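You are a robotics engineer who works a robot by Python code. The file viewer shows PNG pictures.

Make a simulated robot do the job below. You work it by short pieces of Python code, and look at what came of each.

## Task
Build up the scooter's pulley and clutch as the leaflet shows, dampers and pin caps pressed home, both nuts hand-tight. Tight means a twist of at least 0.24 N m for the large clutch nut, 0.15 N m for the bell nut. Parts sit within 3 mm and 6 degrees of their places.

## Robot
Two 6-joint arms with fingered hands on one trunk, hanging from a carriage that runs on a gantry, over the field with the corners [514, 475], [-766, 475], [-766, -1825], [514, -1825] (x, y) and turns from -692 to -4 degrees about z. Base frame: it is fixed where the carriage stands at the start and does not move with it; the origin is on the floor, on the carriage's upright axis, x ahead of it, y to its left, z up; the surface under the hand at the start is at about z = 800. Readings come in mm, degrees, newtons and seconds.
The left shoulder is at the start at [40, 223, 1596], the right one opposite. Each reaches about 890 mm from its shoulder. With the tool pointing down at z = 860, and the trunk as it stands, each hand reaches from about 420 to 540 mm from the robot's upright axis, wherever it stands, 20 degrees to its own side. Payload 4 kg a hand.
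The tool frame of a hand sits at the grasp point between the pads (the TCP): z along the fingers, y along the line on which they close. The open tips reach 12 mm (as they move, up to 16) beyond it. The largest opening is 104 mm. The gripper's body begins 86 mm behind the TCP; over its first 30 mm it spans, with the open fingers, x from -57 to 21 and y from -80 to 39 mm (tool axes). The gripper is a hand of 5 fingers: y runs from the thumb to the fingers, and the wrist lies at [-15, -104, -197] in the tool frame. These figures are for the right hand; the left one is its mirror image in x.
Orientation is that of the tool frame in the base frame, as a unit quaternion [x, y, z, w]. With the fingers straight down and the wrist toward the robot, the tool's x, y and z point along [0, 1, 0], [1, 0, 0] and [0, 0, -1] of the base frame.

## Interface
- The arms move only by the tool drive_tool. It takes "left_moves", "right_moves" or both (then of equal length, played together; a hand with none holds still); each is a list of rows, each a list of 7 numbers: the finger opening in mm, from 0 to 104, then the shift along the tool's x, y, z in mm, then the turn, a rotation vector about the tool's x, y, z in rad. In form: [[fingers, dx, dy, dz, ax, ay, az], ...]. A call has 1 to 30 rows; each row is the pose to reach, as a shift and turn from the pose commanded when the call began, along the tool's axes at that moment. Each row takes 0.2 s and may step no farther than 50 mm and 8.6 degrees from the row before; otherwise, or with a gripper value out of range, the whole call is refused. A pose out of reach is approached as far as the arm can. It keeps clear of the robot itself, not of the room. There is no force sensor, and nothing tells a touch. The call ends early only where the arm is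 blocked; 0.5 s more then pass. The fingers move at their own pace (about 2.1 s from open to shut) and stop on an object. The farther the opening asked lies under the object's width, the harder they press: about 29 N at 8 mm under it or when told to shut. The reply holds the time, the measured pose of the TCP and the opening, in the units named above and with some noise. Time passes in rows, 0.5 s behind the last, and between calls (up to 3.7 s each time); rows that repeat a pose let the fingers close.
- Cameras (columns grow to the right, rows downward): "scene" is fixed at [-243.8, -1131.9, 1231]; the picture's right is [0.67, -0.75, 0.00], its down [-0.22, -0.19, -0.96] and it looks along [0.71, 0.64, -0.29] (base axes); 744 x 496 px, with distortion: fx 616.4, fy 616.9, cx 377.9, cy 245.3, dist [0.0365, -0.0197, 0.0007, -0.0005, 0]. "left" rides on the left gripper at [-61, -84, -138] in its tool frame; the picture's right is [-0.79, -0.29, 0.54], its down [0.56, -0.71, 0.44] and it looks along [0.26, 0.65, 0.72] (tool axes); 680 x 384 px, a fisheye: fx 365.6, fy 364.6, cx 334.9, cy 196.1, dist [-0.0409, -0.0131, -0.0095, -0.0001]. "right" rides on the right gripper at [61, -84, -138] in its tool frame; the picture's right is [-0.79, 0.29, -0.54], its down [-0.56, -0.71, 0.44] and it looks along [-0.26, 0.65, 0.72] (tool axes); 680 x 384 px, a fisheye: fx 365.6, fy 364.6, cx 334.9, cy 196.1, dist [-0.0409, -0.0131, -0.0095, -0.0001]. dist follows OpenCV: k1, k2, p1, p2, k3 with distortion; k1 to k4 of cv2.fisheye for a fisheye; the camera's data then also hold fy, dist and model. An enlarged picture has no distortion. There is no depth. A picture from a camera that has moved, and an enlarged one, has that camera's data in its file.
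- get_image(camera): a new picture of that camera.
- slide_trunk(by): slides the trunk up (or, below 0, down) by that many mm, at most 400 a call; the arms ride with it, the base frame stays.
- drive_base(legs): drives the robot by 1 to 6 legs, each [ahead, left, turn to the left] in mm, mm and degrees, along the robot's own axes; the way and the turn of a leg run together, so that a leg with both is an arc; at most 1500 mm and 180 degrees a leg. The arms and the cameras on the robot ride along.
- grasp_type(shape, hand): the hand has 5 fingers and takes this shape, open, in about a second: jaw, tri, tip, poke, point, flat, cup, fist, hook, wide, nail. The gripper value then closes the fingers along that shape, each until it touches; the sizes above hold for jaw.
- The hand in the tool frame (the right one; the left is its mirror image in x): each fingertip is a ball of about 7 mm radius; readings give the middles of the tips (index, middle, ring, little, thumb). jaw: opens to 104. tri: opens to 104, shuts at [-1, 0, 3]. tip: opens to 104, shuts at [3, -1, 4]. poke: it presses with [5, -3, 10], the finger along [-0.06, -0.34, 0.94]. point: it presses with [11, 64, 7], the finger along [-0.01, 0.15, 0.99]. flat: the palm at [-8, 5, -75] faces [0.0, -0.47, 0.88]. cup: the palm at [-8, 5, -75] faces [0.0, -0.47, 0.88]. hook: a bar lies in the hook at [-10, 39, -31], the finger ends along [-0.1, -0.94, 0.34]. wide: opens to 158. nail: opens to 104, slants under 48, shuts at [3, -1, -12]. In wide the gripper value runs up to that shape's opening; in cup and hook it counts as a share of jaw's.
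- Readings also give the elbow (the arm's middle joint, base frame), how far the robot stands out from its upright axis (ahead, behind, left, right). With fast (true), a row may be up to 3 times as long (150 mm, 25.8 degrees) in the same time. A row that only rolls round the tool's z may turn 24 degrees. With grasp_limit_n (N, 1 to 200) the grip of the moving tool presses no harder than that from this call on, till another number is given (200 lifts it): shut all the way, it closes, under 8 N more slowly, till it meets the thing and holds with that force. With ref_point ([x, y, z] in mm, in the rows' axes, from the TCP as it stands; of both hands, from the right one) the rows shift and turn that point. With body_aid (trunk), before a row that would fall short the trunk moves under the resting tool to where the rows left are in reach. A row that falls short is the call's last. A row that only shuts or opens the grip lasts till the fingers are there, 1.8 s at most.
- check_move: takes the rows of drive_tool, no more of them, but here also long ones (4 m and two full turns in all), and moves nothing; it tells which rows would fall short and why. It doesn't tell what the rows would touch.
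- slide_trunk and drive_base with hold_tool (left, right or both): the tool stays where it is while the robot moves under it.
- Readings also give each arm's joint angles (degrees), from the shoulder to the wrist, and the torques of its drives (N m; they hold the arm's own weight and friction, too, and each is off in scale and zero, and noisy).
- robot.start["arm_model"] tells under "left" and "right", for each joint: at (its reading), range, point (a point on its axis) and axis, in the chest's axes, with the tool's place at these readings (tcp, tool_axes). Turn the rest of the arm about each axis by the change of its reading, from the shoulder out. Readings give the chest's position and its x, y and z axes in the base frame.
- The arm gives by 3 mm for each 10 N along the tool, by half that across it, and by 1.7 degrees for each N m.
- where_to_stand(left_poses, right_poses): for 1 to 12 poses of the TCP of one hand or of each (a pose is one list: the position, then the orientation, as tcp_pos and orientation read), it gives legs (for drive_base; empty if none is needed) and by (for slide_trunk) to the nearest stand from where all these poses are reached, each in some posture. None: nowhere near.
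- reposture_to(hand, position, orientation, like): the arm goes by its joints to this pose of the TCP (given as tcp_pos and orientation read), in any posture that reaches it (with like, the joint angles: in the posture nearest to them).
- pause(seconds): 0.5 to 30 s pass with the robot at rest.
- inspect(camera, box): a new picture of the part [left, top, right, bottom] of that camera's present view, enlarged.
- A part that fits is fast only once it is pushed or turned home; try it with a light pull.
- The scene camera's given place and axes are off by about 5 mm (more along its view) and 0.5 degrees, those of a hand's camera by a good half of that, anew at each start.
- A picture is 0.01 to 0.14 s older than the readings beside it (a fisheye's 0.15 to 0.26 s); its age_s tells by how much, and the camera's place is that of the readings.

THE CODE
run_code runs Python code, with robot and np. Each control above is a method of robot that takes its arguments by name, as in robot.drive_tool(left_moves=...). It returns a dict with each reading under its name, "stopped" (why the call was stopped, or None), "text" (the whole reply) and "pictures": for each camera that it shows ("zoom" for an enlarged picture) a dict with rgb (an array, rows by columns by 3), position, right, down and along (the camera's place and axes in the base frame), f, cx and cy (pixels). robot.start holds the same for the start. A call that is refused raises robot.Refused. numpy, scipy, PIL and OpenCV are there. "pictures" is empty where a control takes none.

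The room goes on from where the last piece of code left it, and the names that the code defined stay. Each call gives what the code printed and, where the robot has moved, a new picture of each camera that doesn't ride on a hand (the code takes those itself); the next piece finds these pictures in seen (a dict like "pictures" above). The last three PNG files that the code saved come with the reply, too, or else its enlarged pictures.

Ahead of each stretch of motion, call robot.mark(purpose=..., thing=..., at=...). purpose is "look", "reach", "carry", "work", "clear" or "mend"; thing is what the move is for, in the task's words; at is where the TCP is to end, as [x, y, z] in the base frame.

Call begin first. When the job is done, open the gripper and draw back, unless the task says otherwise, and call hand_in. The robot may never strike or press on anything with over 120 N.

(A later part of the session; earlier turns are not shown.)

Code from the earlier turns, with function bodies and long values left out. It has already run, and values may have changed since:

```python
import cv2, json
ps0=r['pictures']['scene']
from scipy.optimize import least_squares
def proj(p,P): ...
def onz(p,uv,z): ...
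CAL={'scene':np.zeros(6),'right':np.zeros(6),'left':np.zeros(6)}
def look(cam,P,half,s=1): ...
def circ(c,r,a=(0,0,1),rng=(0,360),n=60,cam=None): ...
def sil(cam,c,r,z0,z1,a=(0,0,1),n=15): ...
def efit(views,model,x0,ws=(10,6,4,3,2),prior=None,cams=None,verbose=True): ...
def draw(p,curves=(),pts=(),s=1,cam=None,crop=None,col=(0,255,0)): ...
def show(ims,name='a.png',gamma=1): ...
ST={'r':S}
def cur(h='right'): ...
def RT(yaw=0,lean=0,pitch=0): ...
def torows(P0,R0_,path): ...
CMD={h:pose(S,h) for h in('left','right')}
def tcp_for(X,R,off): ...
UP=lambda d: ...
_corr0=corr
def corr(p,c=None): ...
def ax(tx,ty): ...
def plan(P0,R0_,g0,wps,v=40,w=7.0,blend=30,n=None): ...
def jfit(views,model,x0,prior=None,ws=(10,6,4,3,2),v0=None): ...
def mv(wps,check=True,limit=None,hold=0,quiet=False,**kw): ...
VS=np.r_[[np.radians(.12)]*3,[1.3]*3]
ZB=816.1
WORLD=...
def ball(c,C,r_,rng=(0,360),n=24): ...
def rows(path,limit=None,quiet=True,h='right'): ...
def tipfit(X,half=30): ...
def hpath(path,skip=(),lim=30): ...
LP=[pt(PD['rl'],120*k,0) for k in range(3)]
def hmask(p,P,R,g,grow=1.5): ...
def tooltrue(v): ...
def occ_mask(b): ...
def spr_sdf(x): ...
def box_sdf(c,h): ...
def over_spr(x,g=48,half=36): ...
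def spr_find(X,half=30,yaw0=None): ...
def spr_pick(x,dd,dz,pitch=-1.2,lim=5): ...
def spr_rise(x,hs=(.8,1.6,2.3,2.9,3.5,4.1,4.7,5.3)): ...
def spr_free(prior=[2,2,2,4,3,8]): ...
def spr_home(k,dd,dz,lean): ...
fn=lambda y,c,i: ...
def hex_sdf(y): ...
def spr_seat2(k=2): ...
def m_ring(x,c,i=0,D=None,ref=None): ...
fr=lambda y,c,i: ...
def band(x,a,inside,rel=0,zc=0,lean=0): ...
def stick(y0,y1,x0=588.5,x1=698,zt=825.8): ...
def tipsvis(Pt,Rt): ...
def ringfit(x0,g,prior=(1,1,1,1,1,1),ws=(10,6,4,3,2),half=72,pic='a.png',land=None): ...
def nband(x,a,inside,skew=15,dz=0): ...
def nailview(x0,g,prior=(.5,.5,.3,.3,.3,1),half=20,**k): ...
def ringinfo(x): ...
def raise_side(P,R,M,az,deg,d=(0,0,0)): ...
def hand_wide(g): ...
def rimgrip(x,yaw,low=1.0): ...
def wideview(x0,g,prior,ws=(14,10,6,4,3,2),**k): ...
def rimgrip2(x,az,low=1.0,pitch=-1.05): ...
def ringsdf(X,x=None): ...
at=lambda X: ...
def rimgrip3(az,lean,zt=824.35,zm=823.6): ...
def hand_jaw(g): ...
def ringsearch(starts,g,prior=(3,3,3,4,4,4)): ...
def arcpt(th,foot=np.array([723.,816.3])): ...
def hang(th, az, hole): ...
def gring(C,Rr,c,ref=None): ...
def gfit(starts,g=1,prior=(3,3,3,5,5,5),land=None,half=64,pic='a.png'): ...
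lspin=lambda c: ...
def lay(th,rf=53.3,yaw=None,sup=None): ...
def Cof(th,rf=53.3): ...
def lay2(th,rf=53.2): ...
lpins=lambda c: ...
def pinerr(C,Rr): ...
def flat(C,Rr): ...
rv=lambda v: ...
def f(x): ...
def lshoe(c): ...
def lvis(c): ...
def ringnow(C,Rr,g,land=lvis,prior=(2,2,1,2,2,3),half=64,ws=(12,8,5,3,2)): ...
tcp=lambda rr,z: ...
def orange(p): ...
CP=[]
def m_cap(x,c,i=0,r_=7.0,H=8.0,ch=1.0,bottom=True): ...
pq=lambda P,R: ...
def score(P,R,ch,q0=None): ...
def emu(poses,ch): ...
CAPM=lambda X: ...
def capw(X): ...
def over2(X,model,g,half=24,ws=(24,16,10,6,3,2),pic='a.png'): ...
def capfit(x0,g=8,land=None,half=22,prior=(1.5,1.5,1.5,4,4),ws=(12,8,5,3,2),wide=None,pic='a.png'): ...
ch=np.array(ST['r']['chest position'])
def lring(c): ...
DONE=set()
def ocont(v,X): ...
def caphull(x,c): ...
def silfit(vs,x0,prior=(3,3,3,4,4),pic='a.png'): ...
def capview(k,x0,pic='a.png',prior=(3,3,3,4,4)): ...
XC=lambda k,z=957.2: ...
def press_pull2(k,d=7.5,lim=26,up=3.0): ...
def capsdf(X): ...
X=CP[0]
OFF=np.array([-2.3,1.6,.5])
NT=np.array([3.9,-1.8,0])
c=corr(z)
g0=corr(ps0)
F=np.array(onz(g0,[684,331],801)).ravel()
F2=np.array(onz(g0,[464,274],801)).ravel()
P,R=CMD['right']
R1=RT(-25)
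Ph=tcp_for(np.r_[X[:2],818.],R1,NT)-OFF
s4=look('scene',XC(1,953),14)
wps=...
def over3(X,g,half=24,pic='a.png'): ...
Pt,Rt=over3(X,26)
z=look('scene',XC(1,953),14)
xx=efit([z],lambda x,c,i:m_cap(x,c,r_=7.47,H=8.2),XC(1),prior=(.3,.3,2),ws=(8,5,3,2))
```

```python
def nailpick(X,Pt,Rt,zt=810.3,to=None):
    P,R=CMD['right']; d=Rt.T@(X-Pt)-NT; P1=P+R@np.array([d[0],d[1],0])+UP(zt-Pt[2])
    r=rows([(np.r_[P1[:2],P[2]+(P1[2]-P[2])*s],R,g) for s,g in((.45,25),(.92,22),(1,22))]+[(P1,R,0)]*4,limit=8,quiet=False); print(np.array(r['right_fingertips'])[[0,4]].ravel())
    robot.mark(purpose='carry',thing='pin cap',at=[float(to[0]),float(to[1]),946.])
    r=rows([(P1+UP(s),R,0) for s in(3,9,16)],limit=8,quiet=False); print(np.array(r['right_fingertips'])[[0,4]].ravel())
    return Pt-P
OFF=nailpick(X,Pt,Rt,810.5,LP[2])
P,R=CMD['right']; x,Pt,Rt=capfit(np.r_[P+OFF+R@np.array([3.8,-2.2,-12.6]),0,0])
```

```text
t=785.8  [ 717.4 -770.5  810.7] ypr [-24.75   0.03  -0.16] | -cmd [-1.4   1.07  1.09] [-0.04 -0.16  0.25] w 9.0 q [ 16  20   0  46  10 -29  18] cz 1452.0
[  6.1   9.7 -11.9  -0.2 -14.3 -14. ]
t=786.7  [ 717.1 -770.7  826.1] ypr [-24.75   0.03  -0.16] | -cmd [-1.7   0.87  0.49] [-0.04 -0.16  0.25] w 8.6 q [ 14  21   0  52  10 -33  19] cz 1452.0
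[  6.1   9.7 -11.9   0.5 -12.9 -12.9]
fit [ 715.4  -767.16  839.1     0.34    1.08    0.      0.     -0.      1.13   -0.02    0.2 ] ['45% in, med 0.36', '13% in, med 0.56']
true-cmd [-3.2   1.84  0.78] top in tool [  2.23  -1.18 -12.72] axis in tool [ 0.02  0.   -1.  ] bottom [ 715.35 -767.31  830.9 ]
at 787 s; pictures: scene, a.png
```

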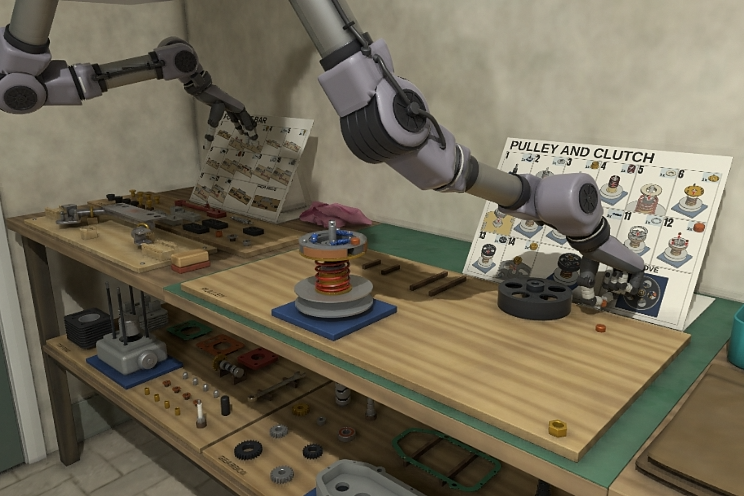

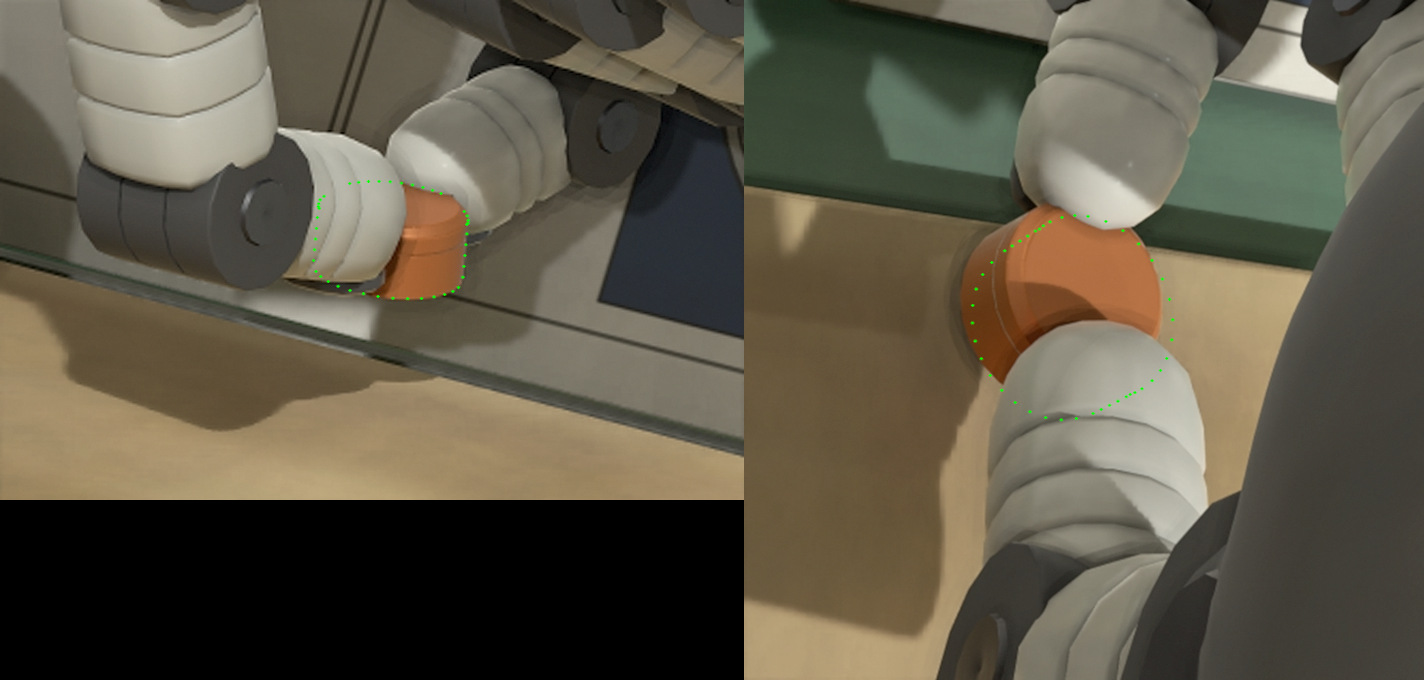

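```python
CB=np.array([4.2,-1.8,-2.2]); OFF=np.array([-3.,1.5,.3]); k=2; R1=RT(100); P,R=CMD['right']
Ph=tcp_for(np.r_[LP[k][:2],958.5],R1,CB)-OFF
wps=[(P+np.array([-10,0,55]),RT(-15),0,35),(np.array([600,-610,945.]),RT(35),0,45),(Ph+np.array([45,-45,16]),RT(88),0,45),(Ph+UP(8),R1,0,25),(Ph,R1,0,10)]
path=plan(P,R,0,wps,blend=45,w=8.0); print(len(path),hpath(path))
ch=np.array(ST['r']['chest position']); print([score(p,r_,ch)[1].round() for p,r_,g in path[::3]])
robot.mark(purpose='carry',thing='pin cap',at=[float(v) for v in Ph+UP(-9)])
r=mv(wps,blend=45,limit=8,w=8.0); print(r['right_joint torques'])
WORLD['cap1']=capsdf(XC(1))
x,Pt,Rt=capview(2,np.r_[LP[2][:2],966.5,0,0],prior=(3,3,3,2,2))
z=look('scene',XC(2,956),11); show(draw(z,sil(corr(z),LP[2],3.98,17,19,n=4)+sil(corr(z),LP[2],7.47,22,34,n=8)+[circ(XC(2,958.),7.47)]),'c.png',.7)
```

```text
20 {'bell': 21.6, 'plate': 9.5, 'pins': 9.4, 'dp2': 29.1, 's1': 17.2, 's2': 15.4, 'b1': 15.1, 'ring': 13.2}
[array([ 12.,  23.,   0.,  59.,  14., -37.,  16.]), array([ -2.,  30.,   0.,  87.,  31., -48.,  -2.]), array([-13.,  34.,   0., 105.,  44., -55., -19.]), array([-16.,  32.,   0., 116.,  52., -66., -37.]), array([-15.,  22.,   0., 123.,  53., -85., -56.]), array([ -14.,    4.,    0.,  127.,   44., -108.,  -75.]), array([ -16.,   -6.,    0.,  126.,   33., -114.,  -89.])]
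t=791.0  [ 461.6 -407.1  955.4] ypr [99.87 -0.11  0.01] | -cmd [-1.28  0.2  -0.6 ] [ 0.01 -0.11 -0.13] w 7.7 q [ -16   -7    0  126   32 -114  -89] cz 1452.0
[5.0, -1.94, -0.23, 7.11, -0.16, -0.02, -0.14]
fit [ 0.    0.    0.01  0.01 -0.16 -0.45 -0.82] ['68% in, med 0.48']
Traceback (most recent call last):
  File "code457", line 10, in <module>
    x,Pt,Rt=capview(2,np.r_[LP[2][:2],966.5,0,0],prior=(3,3,3,2,2))
            ~~~~~~~^^^^^^^^^^^^^^^^^^^^^^^^^^^^^^^^^^^^^^^^^^^^^^^^
  File "code441", line 6, in capview
    Pt,Rt=tooltrue(w); x=silfit([sc,b],x0,prior,pic); A=ax(*x[3:5]); B=x[:3]-8.2*A
                         ~~~~~~^^^^^^^^^^^^^^^^^^^^^
  File "code440", line 12, in silfit
    x0=np.array(x0,float); D=[ocont(v,x0[:3]+UP(-4)) for v in vs]; cs=[corr(v) for v in vs]; x=x0.copy()
                              ~~~~~^^^^^^^^^^^^^^^^^
  File "code440", line 8, in ocont
    cs,_=cv2.findContours(np.isin(l,ks).astype(np.uint8),cv2.RETR_EXTERNAL,cv2.CHAIN_APPROX_NONE); return np.vstack([c[::3,0] for c in cs]).astype(float),f
                                                                                                          ~~~~~~~~~^^^^^^^^^^^^^^^^^^^^^^^^
ValueError: need at least one array to concatenate
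at 791 s; pictures: scene, 2224_zoom.png, 2226_zoom.png, 2228_zoom.png
```

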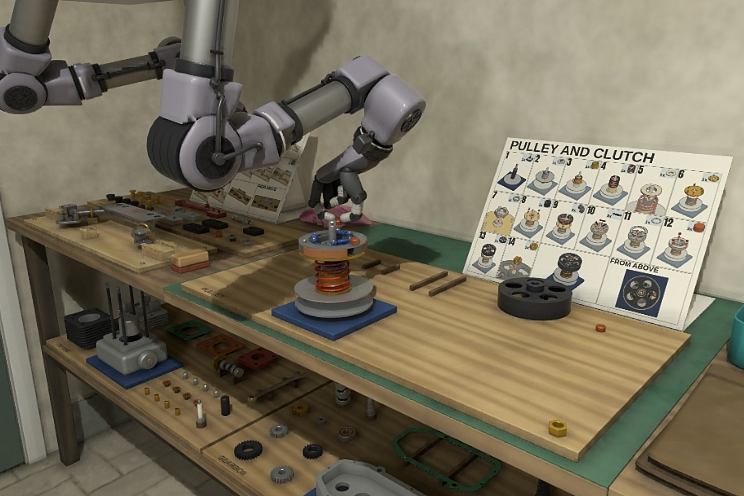

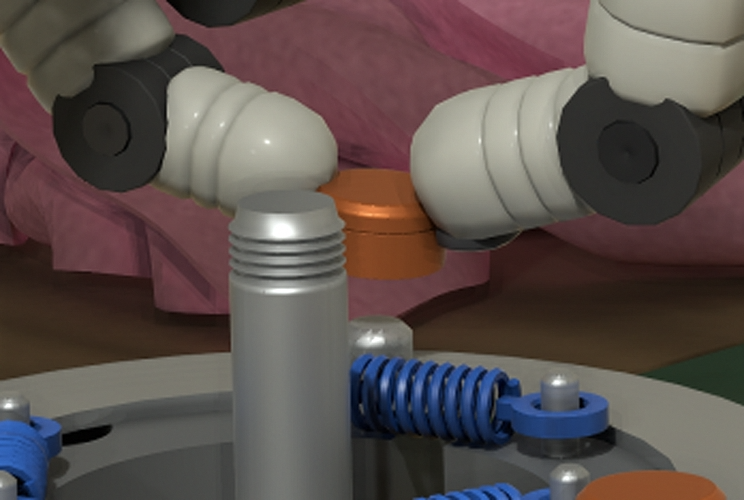

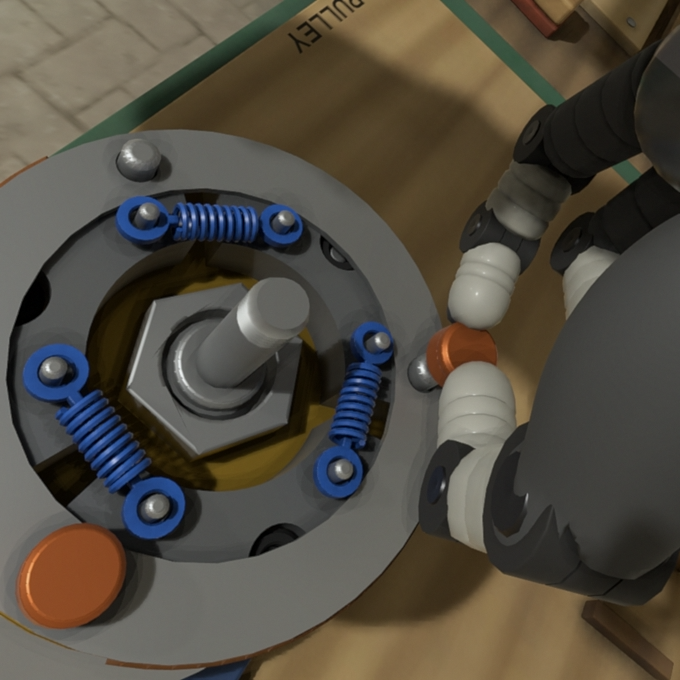

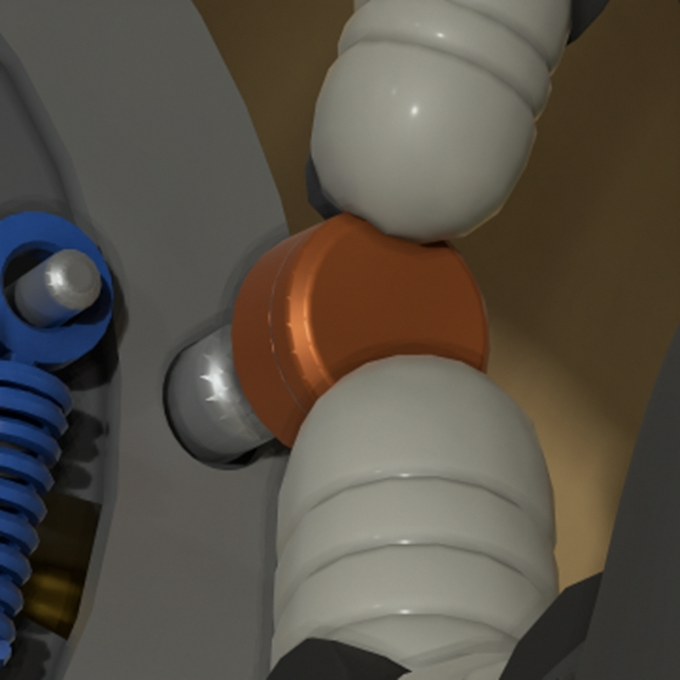

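```python
def ocont(v,X):
    I=cv2.GaussianBlur(v['rgb'].astype(np.float32),(0,0),.8); s=(I[...,0]-I[...,1])/(I[...,0]+I[...,1]+8)
    m=((s>0.19)&(I[...,1]>1.25*I[...,2])).astype(np.uint8); m=cv2.morphologyEx(m,cv2.MORPH_OPEN,np.ones((3,3),np.uint8)); m=cv2.morphologyEx(m,cv2.MORPH_CLOSE,np.ones((5,5),np.uint8))
    n,l,st,cen=cv2.connectedComponentsWithStats(m); u=proj(corr(v),X)[0]; f=v['f']/np.linalg.norm(X-v['position'])
    ks=[j for j in range(1,n) if st[j,4]>60 and np.linalg.norm(cen[j]-u)<11*f]
    cs,_=cv2.findContours(np.isin(l,ks).astype(np.uint8),cv2.RETR_EXTERNAL,cv2.CHAIN_APPROX_NONE); return np.vstack([c[::3,0] for c in cs]).astype(float),f
x,Pt,Rt=capview(2,np.r_[LP[2][:2],967.5,0,0],prior=(3,3,3,2,2))
z=look('scene',XC(2,956),11); show(draw(z,sil(corr(z),LP[2],3.98,17,19,n=4)+sil(corr(z),LP[2],7.47,22,34,n=8)+[circ(XC(2,958.),7.47)]),'c.png',.7)
```

```text
fit [ 0.    0.    0.01  0.01 -0.16 -0.41 -0.85] ['68% in, med 0.47']
cap [ 457.26 -408.05  968.28   -0.05   -3.29] [np.float64(0.36), np.float64(0.57)]
true-cmd [-2.35  0.82  0.71] bottom [ 457.27 -407.58  960.1 ] off pin [1.22 0.72] top in tool [  3.47  -0.92 -11.58]
at 791 s; pictures: a.png, b.png, c.png
```

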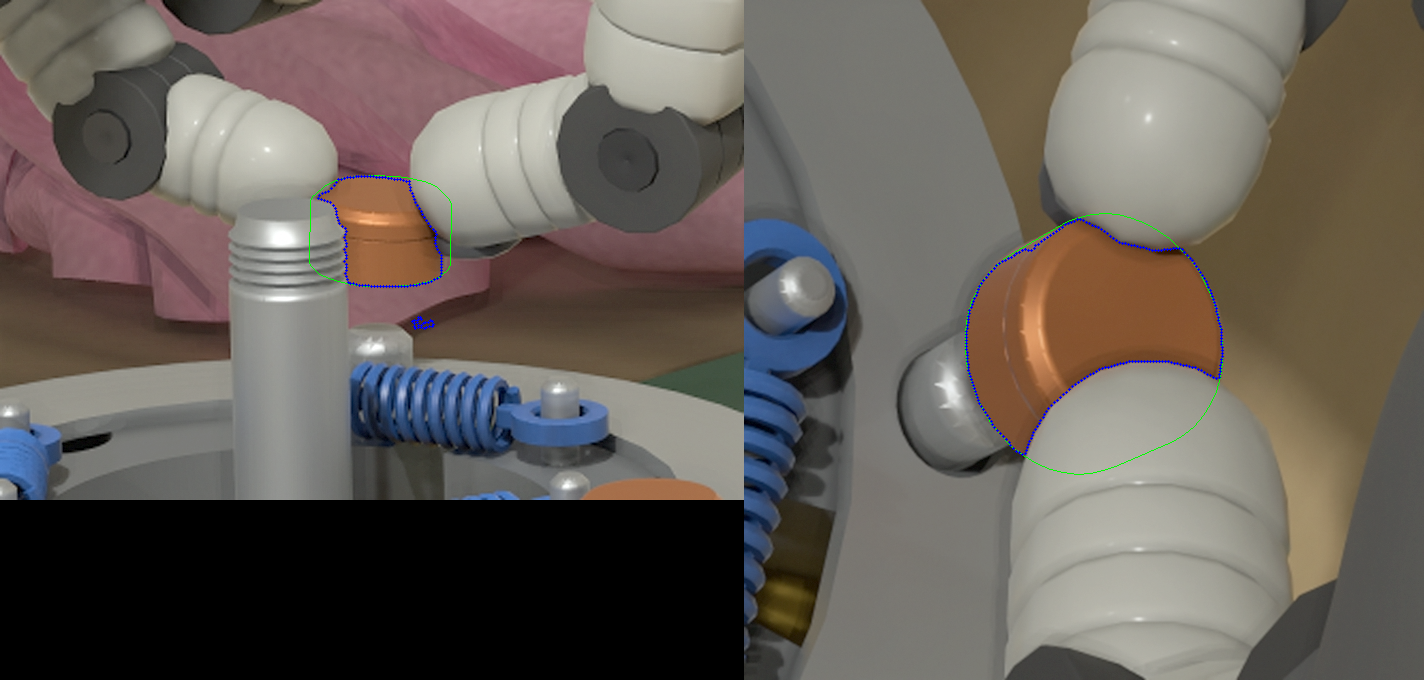

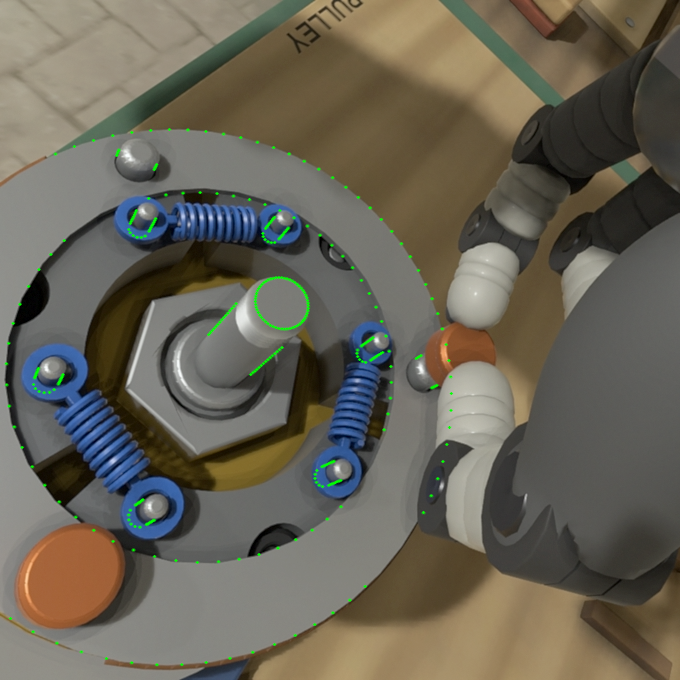

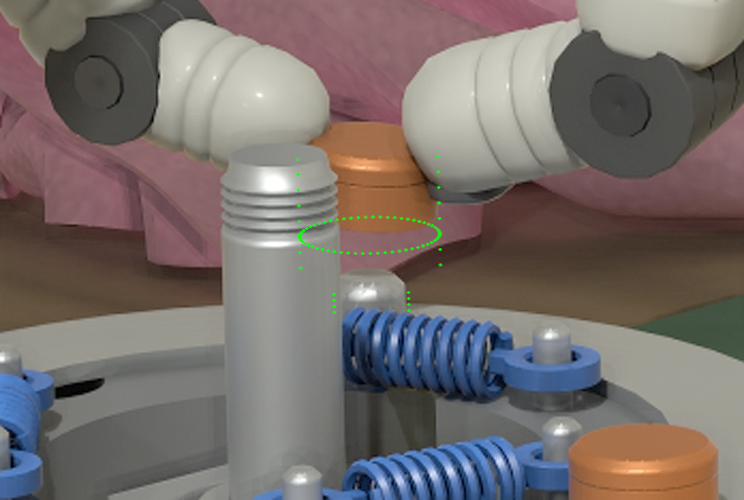

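```python
def pinrel(k,x,zr=949.0):
    b=look('right',x[:3]*.5+.5*XC(k,950),17); b['vp']=np.zeros(6); c=corr(b)
    D,f=ocont(b,x[:3]+UP(-4))
    def fc(y):
        E=caphull(np.r_[y[:2],x[2],y[2:4]],c).equations; d=((D@E[:,:2].T+E[:,2]).max(1)+.5)/f; return np.r_[np.sign(d)*np.sqrt(np.log1p((d/.15)**2))*.15,y[2:4]/3*.5]
    y=np.r_[x[:2],0,0]; y=least_squares(lambda y:np.r_[((D@caphull(np.r_[y[:2],x[2],0,0],c).equations[:,:2].T+caphull(np.r_[y[:2],x[2],0,0],c).equations[:,2]).max(1)/f).clip(-.6,9),y[2:]],y).x; y=least_squares(fc,y).x
    m=np.zeros(b['rgb'].shape[:2],np.uint8); h=caphull(np.r_[y[:2],x[2],y[2:4]],c); cv2.fillConvexPoly(m,h.points[h.vertices].astype(np.int32),1); b['mask']=cv2.dilate(m,np.ones((15,15),np.uint8))>0
    mp=lambda p,c,i:[circ(np.r_[p,zr],4.35,rng=(-80,80),cam=c,n=20)]+sil(c,np.r_[p,0],3.98,zr+.8,952,n=5)
    p=efit([b],mp,LP[k][:2]+(y[:2]-x[:2]),ws=(24,14,8,4,3),prior=(2,2))
    B=np.r_[y[:2],x[2]]-8.2*ax(*y[2:4]); print('cap',y,'bottom - pin',B[:2]-p); I=draw(b,mp(p,c,0)); I=I['rgb'] if isinstance(I,dict) else I; cv2.polylines(I,[h.points[h.vertices].astype(np.int32)],True,(0,255,0),1); show(I,'b.png',.7); return B[:2]-p
d=pinrel(2,x,949.4)
```

```text
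fit [ 455.17 -410.54] ['46% in, med 1.32']
cap [ 456.8  -409.35    1.23    0.32] bottom - pin [1.45 1.14]
at 791 s; pictures: b.png
```

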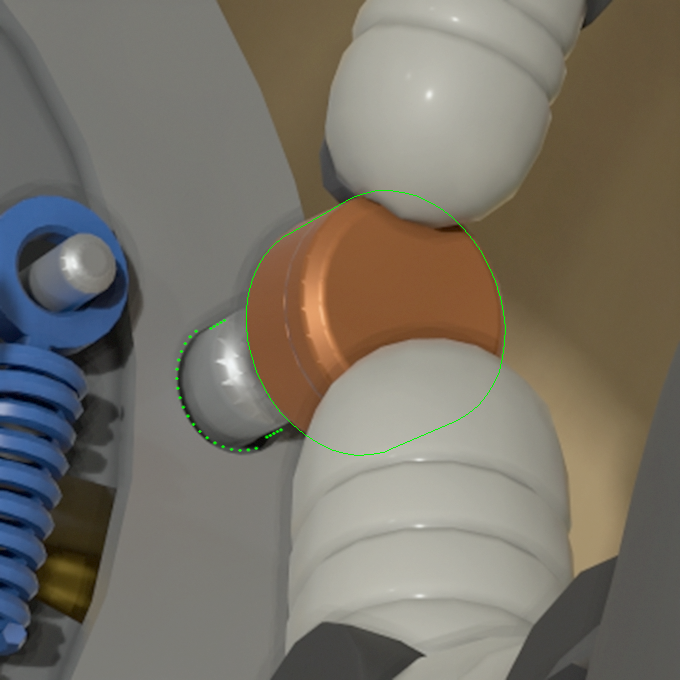

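```python
P,R=CMD['right']; dxy=np.array([-1.05,-.9,0]); path=[(P+dxy*s+UP(-e),R,0) for s,e in((.8,2.5),(1,5),(1,6.8),(1,8.4),(1,9.8))]
print(robot.check_move(right_moves=torows(P,R,path+[(P+dxy+UP(-18),R,0)]))['text'][:100])
robot.mark(purpose='carry',thing='pin cap',at=[float(v) for v in path[-1][0]])
r=rows(path,limit=8,quiet=False); print(r['right_joint torques'],np.array(r['right_fingertips'])[[0,4]].ravel())
z=look('scene',XC(2,955),11); b=look('right',XC(2,954),20); show([draw(z,sil(corr(z),LP[2],7.47,17,26,n=6)+[circ(XC(2,956.9),6.5)]),b],'a.png',.7)
```

```text
every row is in reach
right fingertips at the last pose, as now bent (base frame): [[452.0, -399.0, 
t=792.3  [ 459.5 -406.2  944.6] ypr [99.76 -0.11  0.01] | -cmd [-2.33  2.   -1.6 ] [ 0.01 -0.11 -0.24] w 8.1 q [ -17   -7    0  125   32 -112  -90] cz 1452.0
[4.41, -0.38, -0.15, 7.24, -0.09, 0.1, -0.17] [  6.9   9.  -11.6   0.3 -13.7 -13.3]
at 792 s; pictures: scene, a.png
```

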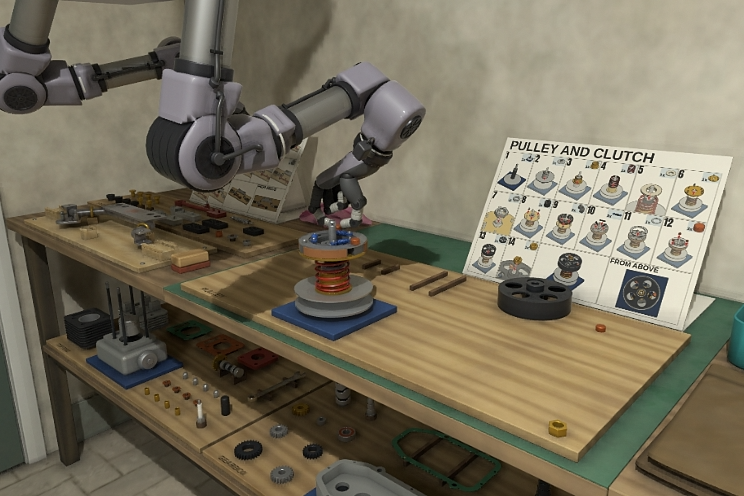

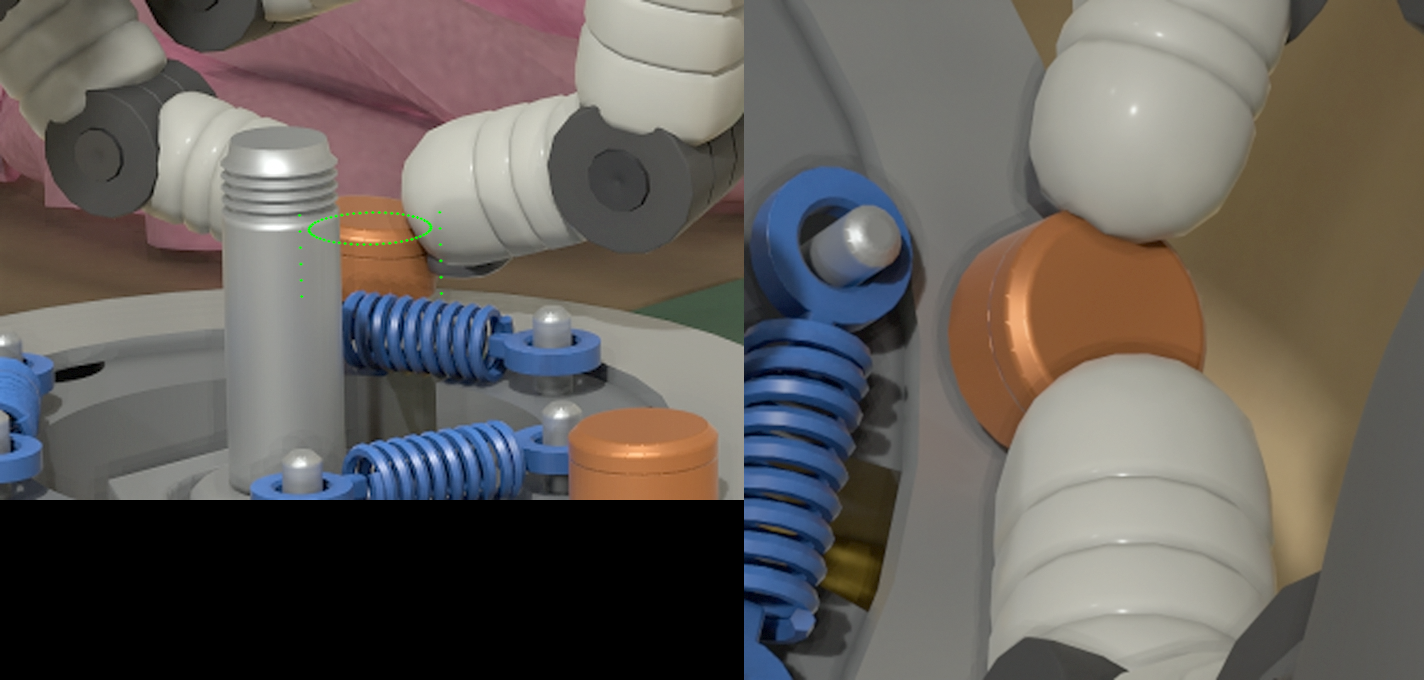

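```python
def cappress(k,gap,d=5.5):
    Pc,R=CMD['right']; Pz=Pc+UP(-gap); robot.mark(purpose='work',thing='pin cap',at=[float(v) for v in Pz+UP(-d)])
    r=rows([(Pc+UP(-(gap+d)*s),R,0) for s in(.2,.45,.7,.9,1,1)],limit=16,quiet=False); print(r['right_joint torques'])
    s1=look('scene',XC(k,954),12)
    r=rows([(Pz+UP(e),R,0) for e in(-d*.6,-1,.5)],limit=4,quiet=False); print(r['right_joint torques'])
    s2=look('scene',XC(k,954),12); show([draw(s,[circ(XC(k,956.9),6.5),circ(XC(k,948.7),7.47)])[:,100:650] for s in(s1,s2)],'a.png',.6); return Pz
Pz=cappress(2,1.6)
```

```text
t=793.5  [ 459.6 -406.5  943.7] ypr [99.87 -0.22  0.13] | -cmd [-2.23  1.7   4.6 ] [-0.09 -0.24 -0.13] w 8.6 q [ -17   -7    0  124   32 -112  -90] cz 1452.1
[3.07, -1.1, -0.39, 4.42, -0.65, 0.96, -0.36]
t=794.6  [ 459.7 -405.8  945.3] ypr [99.87 -0.11  0.01] | -cmd [-2.13  2.4   0.2 ] [ 0.01 -0.11 -0.13] w 7.9 q [ -17   -6    0  124   33 -112  -90] cz 1451.9
[5.05, -0.17, 0.09, 7.12, -0.55, 0.13, -0.16]
at 795 s; pictures: scene, a.png
```

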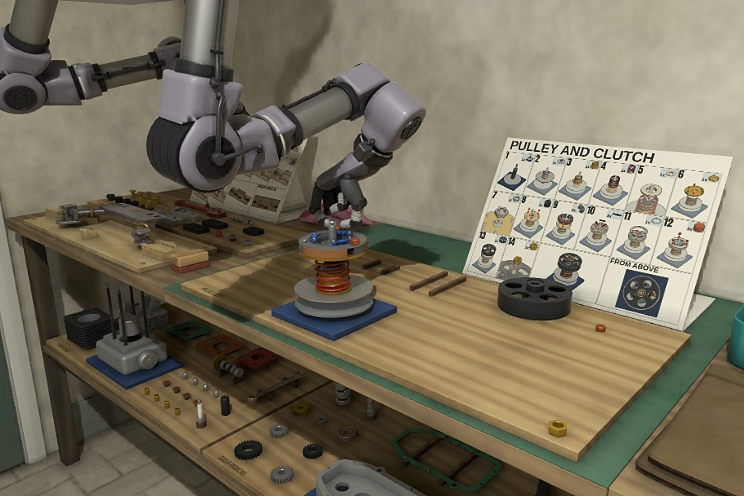

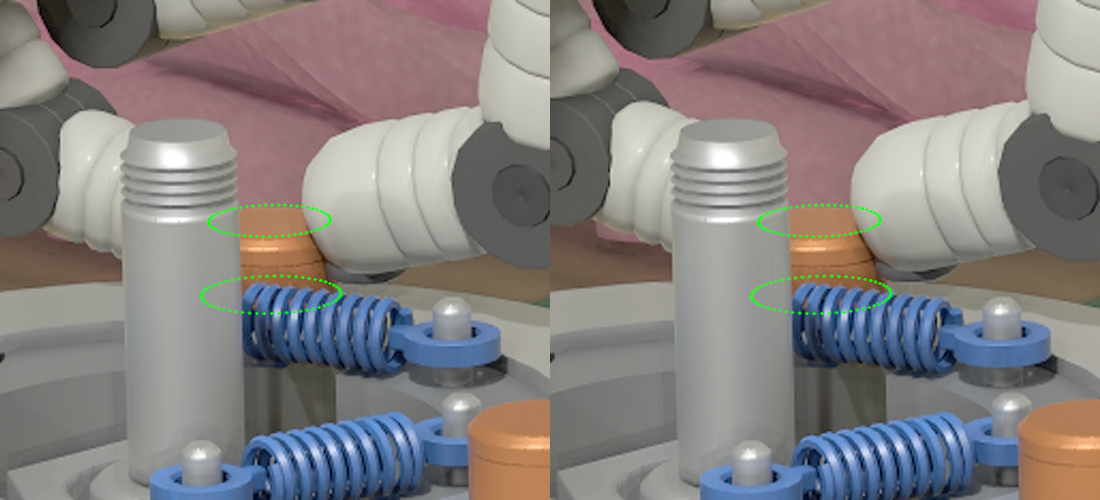

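```python
def cappull(k,e):
    P,R=CMD['right']; r=rows([(P+UP(e),R,0)],limit=4,quiet=False); print(r['right_joint torques'],np.array(r['right_fingertips'])[[0,4]].ravel())
    s3=look('scene',XC(k,954),12); show(draw(s3,[circ(XC(k,956.9),6.5),circ(XC(k,948.7),7.47)]),'a.png',.6)
cappull(2,1.3)
```

```text
t=795.1  [ 459.8 -406.4  945.5] ypr [99.76 -0.11  0.01] | -cmd [-2.03  1.8  -0.9 ] [ 0.01 -0.11 -0.24] w 6.5 q [ -17   -7    0  125   33 -112  -90] cz 1451.9
[5.49, -0.01, 0.11, 7.9, -0.45, 0.01, -0.09] [  7.1   8.4 -10.5   0.4 -13.6 -12.6]
at 795 s; pictures: scene, a.png
```

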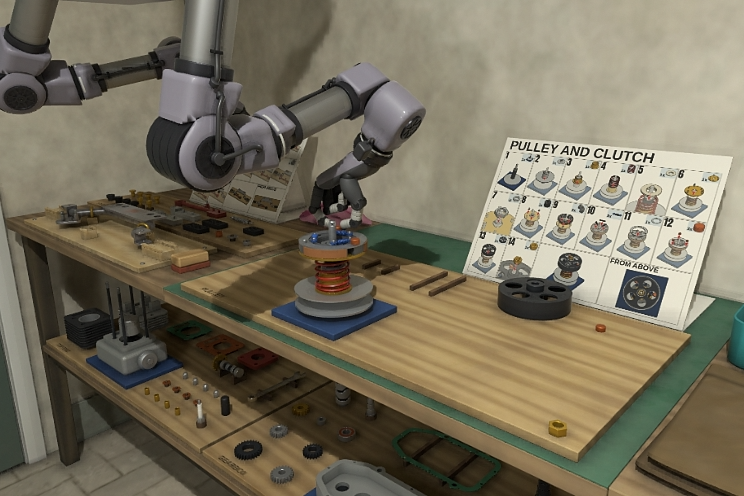

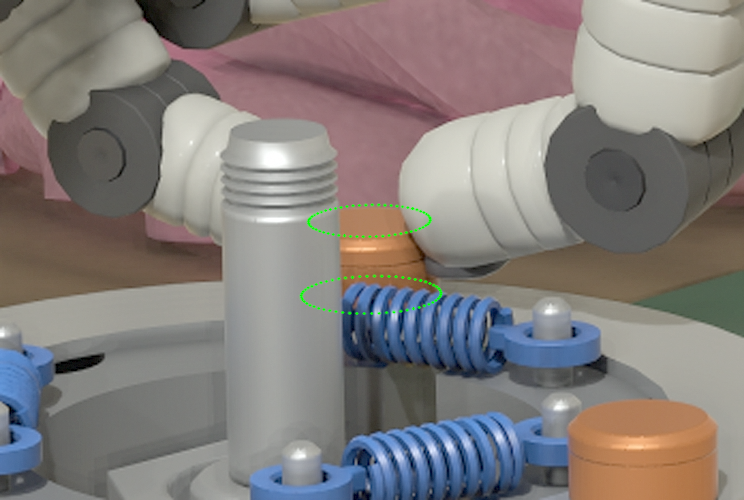

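```python
cappull(2,.8)
```

```text
t=795.5  [ 459.8 -406.3  945.7] ypr [99.76 -0.23  0.02] | -cmd [-2.03  1.9  -1.5 ] [ 0.02 -0.23 -0.24] w 6.1 q [ -17   -7    0  125   32 -112  -90] cz 1451.9
[4.97, -1.01, -0.21, 8.28, -0.24, -0.3, -0.07] [  7.1   8.4 -10.5   1.3 -13.3 -11.3]
at 796 s; pictures: scene, a.png
```

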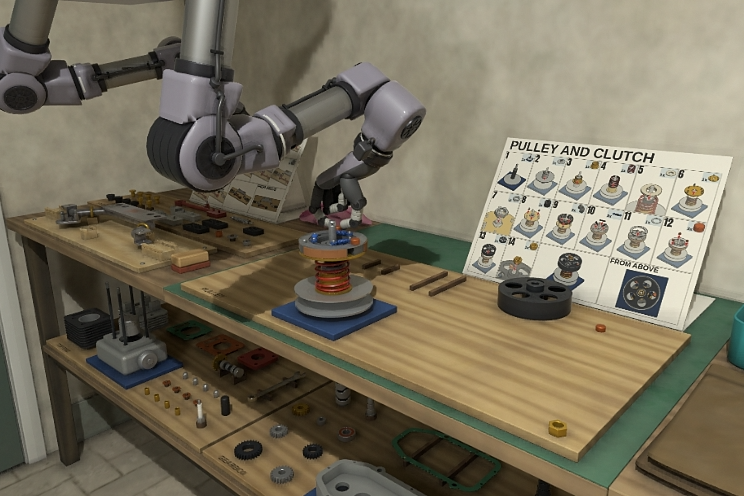

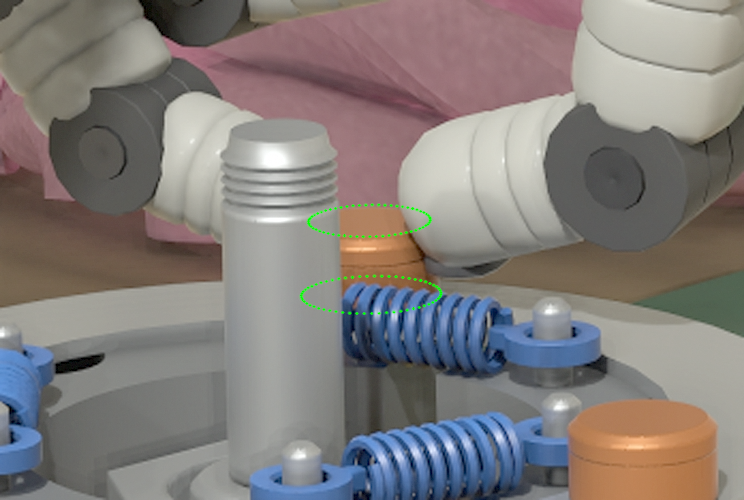

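```python
DONE.add(2); WORLD['cap2']=capsdf(XC(2))
P,R=CMD['right']; robot.mark(purpose='clear',thing='pin cap',at=[float(v) for v in P+UP(20)])
r=rows([(P+UP(-1.8),R,23)],limit=200,quiet=False)
r=rows([(P+UP(-1.8),R,23)],limit=200,quiet=False) if ST['r']['right_grip_width']<18 else r
X=CP[1]; ch=np.array(ST['r']['chest position'])
for y in(0,15,30,45): R1=RT(y); Pg=tcp_for(np.r_[X[:2],809.],R1,NT); print(y,hpath([(Pg,R1,26)]),score(Pg,R1,ch)[0],score(Pg,R1,ch)[1].round())
P,R=CMD['right']
for y in(50,57,64,70):
    R1=RT(y); Ph=tcp_for(np.r_[LP[0][:2],958.5],R1,CB)-OFF
    t=robot.check_move(right_moves=torows(P,R,[(P+np.array([60,-120,20]),RT(60),0),(Ph+np.array([0,-70,6]),R1,0),(Ph+np.array([-8,-25,6]),R1,0),(Ph+UP(4),R1,0),(Ph+UP(-16),R1,0)]))['text'][:130]
    print(y,hpath([(Ph+OFF+UP(-9.8),R1,8)],lim=6,skip=('pins','plate')),score(Ph,R1,ch)[1].round(),t)
```

```text
t=796.2  [ 459.9 -406.3  945.2] ypr [99.76 -0.23  0.02] | -cmd [-1.93  1.9  -0.2 ] [ 0.02 -0.23 -0.24] w 7.7 q [ -17   -7    0  125   32 -112  -90] cz 1452.0
t=797.0  [ 461.  -406.   945.9] ypr [99.76 -0.11  0.01] | -cmd [-0.83  2.2   0.5 ] [ 0.01 -0.11 -0.24] w 23.6 q [ -17   -7    0  124   32 -112  -90] cz 1452.0
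0 {'board': -0.9, 'mat': 12.2} 24.045521437393 [  6.  31.   0.  57.  53. -34. -30.]
15 {'board': -0.9, 'mat': 12.2} 32.316932352162276 [ 12.  34.   0.  48.  70. -42. -59.]
30 {'board': -0.9, 'mat': 12.2, 'bell': 29.1} 5.308850513062481 [ 30.  34.   0.  20.  78. -53. -92.]
45 {'board': -0.9, 'mat': 12.2, 'bell': 20.2} -99 [  33.   33.    0.   18.   75.  -63. -104.]
50 {'spindle': 3.5, 's0': 5.7, 'ring': 3.7, 'b2': 5.0} [-47. -12.   0. 141.  24. -75. -63.] right hand would fall short: row 4, 5 (row 4: the arm would meet the robot's body; short by 9.0 mm and 0.0 degrees; another postur
57 {'spindle': 5.6, 's0': 4.6, 'ring': 3.7, 'b2': 4.0} [-45.  -9.   0. 140.  27. -79. -66.] right hand would fall short: row 4 (row 4: the arm would meet the robot's body; short by 3.0 mm and 0.0 degrees; another posture o
64 {'spindle': 5.9, 's0': 3.5, 'ring': 3.7, 'b2': 3.1} [-43.  -7.   0. 140.  30. -83. -69.] every row is in reach
right fingertips at the last pose, as now bent (base frame): [[381.0, -395.0, 952.0], [388.0, -422.0, 988.0]
70 {'s0': 2.6, 'ring': 3.7, 'b2': 2.3} [-41.  -5.   0. 140.  31. -87. -72.] every row is in reach
right fingertips at the last pose, as now bent (base frame): [[379.0, -394.0, 952.0], [389.0, -421.0, 988.0]
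at 797 s; pictures: scene
```

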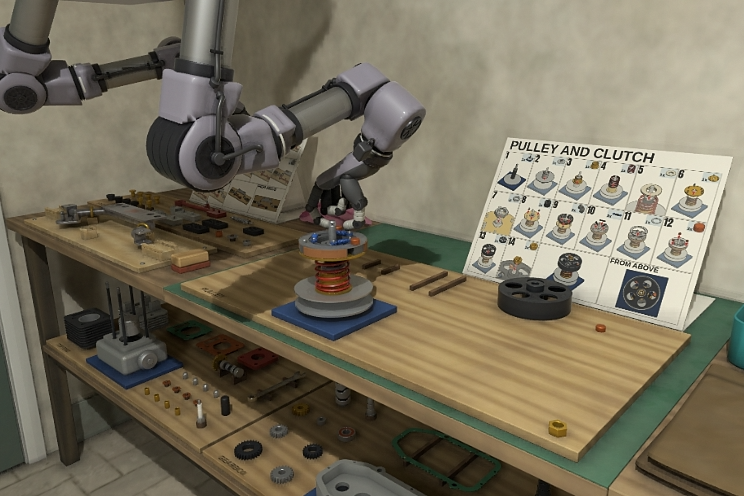

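```python
z=look('scene',X,18); x=efit([z],lambda x,c,i:m_cap(np.r_[x,X[2]],c,r_=7.47,H=8.2),X[:2],ws=(10,6,3,2)); X=np.r_[x,X[2]]
P,R=CMD['right']; R1=RT(8); OFF=np.array([-2.8,1.6,.7]); Ph=tcp_for(np.r_[X[:2],818.5],R1,NT)-OFF
wps=[(P+np.array([5,-2,20]),RT(98),24,20),(P+np.array([75,-110,15]),RT(66),26,45),(Ph+np.array([-45,55,80]),RT(16),26,45),(Ph+UP(25),R1,26,35),(Ph,R1,26,20)]
path=plan(P,R,23,wps,blend=40,w=8); print(len(path),hpath(path[1:]))
robot.mark(purpose='reach',thing='pin cap',at=[float(X[0]),float(X[1]),810.])
r=mv(wps,blend=40,w=8)
Pt,Rt=over3(X,26)
z=look('scene',XC(2,954),12); show(draw(z,[circ(XC(2,956.9),6.5),circ(XC(2,948.7),7.47)]),'b.png',.7)
```

```text
fit [ 649.11 -794.84] ['100% in, med 0.18']
18 {'board': 7.9, 'mat': 21.0, 'plate': 17.3, 'pins': 17.2, 's1': 24.0, 's2': 23.1, 'b1': 25.3, 'ring': 20.9, 'cap2': 12.9}
t=801.0  [ 652.9 -797.5  817.7] ypr [ 8.11  0.16 -0.01] | -cmd [-1.34  2.55 -0.1 ] [0.16 0.01 0.11] w 26.2 q [  8  33   0  56  62 -39 -44] cz 1452.0
fit [0.   0.   0.   0.   1.25 0.65 1.07] ['70% in, med 0.22']
true [ 651.52 -798.77  818.43] true-cmd [-2.71  1.28  0.63] part in tool [ 4.23 -1.84 -5.9 ]
at 801 s; pictures: scene, a.png, b.png
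```

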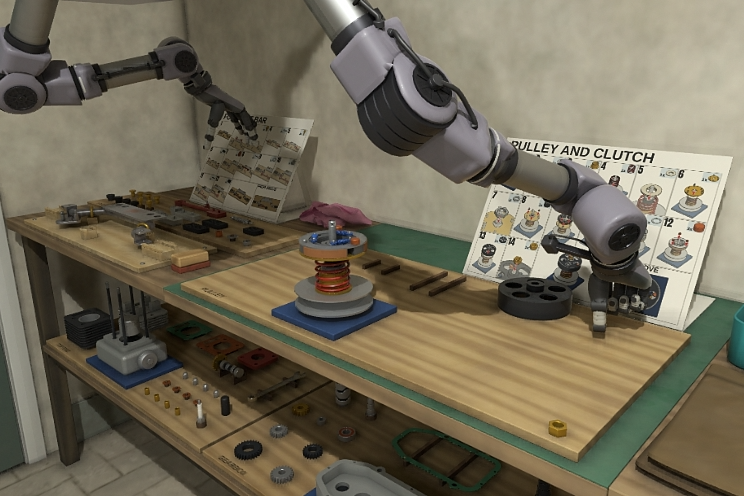

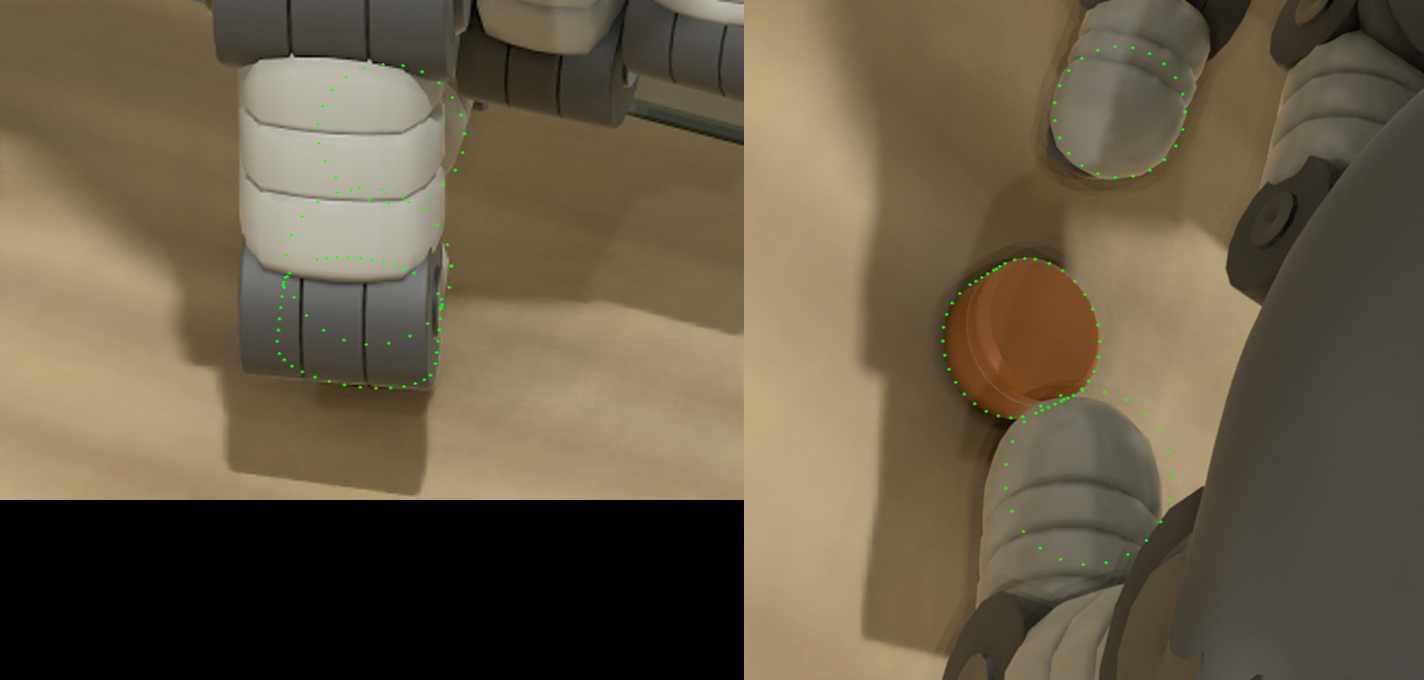

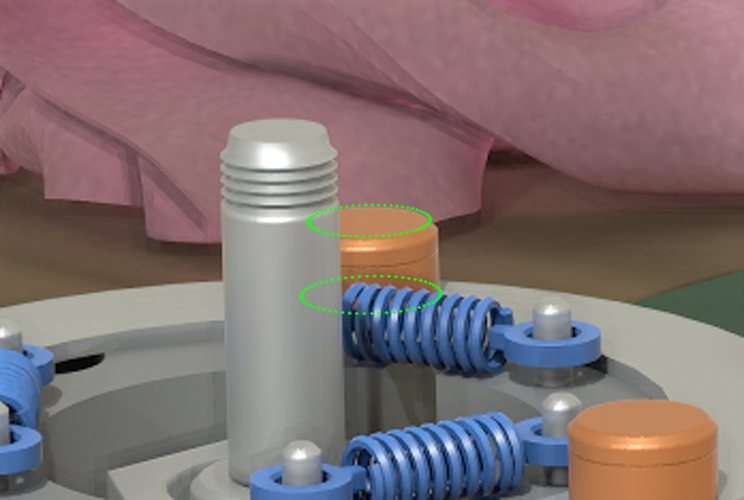

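```python
OFF=nailpick(X,Pt,Rt,810.2,LP[0])
P,R=CMD['right']; b=look('right',P+OFF+R@np.array([3.8,-2,-9]),22); show(b,'a.png',.7)
CB=np.array([4.0,-1.6,-2.8]); OFF=np.array([-3.,1.7,.3]); k=0; R1=RT(65)
Ph=tcp_for(np.r_[LP[k][:2],958.3],R1,CB)-OFF
wps=[(P+np.array([-25,20,45]),RT(12),0,35),(np.array([470,-620,940.]),RT(45),0,45),(np.array([385,-520,966.]),RT(66),0,45),(Ph+np.array([-14,-30,7]),R1,0,30),(Ph+np.array([-2,-2,3]),R1,0,18),(Ph,R1,0,10)]
path=plan(P,R,0,wps,blend=40,w=8.0); print(len(path),hpath([(p+OFF,r_,g) for p,r_,g in path]))
print([score(p,r_,ch)[1].round() for p,r_,g in path[-7:]]); print(robot.check_move(right_moves=torows(P,R,path))['text'][:200])
```

```text
t=803.4  [ 653.  -797.8  811.3] ypr [8.11 0.   0.  ] | -cmd [-1.15  1.93  1.73] [0.   0.   0.11] w 9.7 q [  9  33   0  53  63 -38 -46] cz 1452.0
[  7.5  10.4 -12.6  -0.5 -14.5 -12.2]
t=804.5  [ 653.2 -797.5  825.2] ypr [8.03 0.01 0.16] | -cmd [-0.95  2.23 -0.37] [-0.01  0.16  0.03] w 8.3 q [  7  34   0  59  60 -40 -41] cz 1452.0
[  7.1   9.1 -12.   -0.9 -12.8 -13. ]
17 {'board': 29.7, 'spindle': 13.7, 'plate': 9.6, 'dp0': 24.8, 'pins': 9.5, 's0': 10.2, 's2': 17.8, 'ring': 12.7, 'b0': 26.1, 'b2': 10.2, 'cap1': 29.2}
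[array([-51.,  39.,   0., 139.,  50., -54., -48.]), array([-49.,  25.,   0., 141.,  45., -64., -53.]), array([-48.,  13.,   0., 142.,  40., -73., -59.]), array([-46.,   2.,   0., 142.,  35., -79., -65.]), array([-44.,  -4.,   0., 141.,  31., -83., -68.]), array([-43.,  -6.,   0., 140.,  30., -84., -69.]), array([-43.,  -6.,   0., 140.,  30., -84., -69.])]
every row is in reach
right fingertips at the last pose, as now bent (base frame): [[378.0, -404.0, 967.0], [389.0, -421.0, 1012.0], [403.0, -431.0, 1019.0], [416.0, -440.0, 1024.0], [375.0, -426.0, 9
at 804 s; pictures: scene, a.png
```

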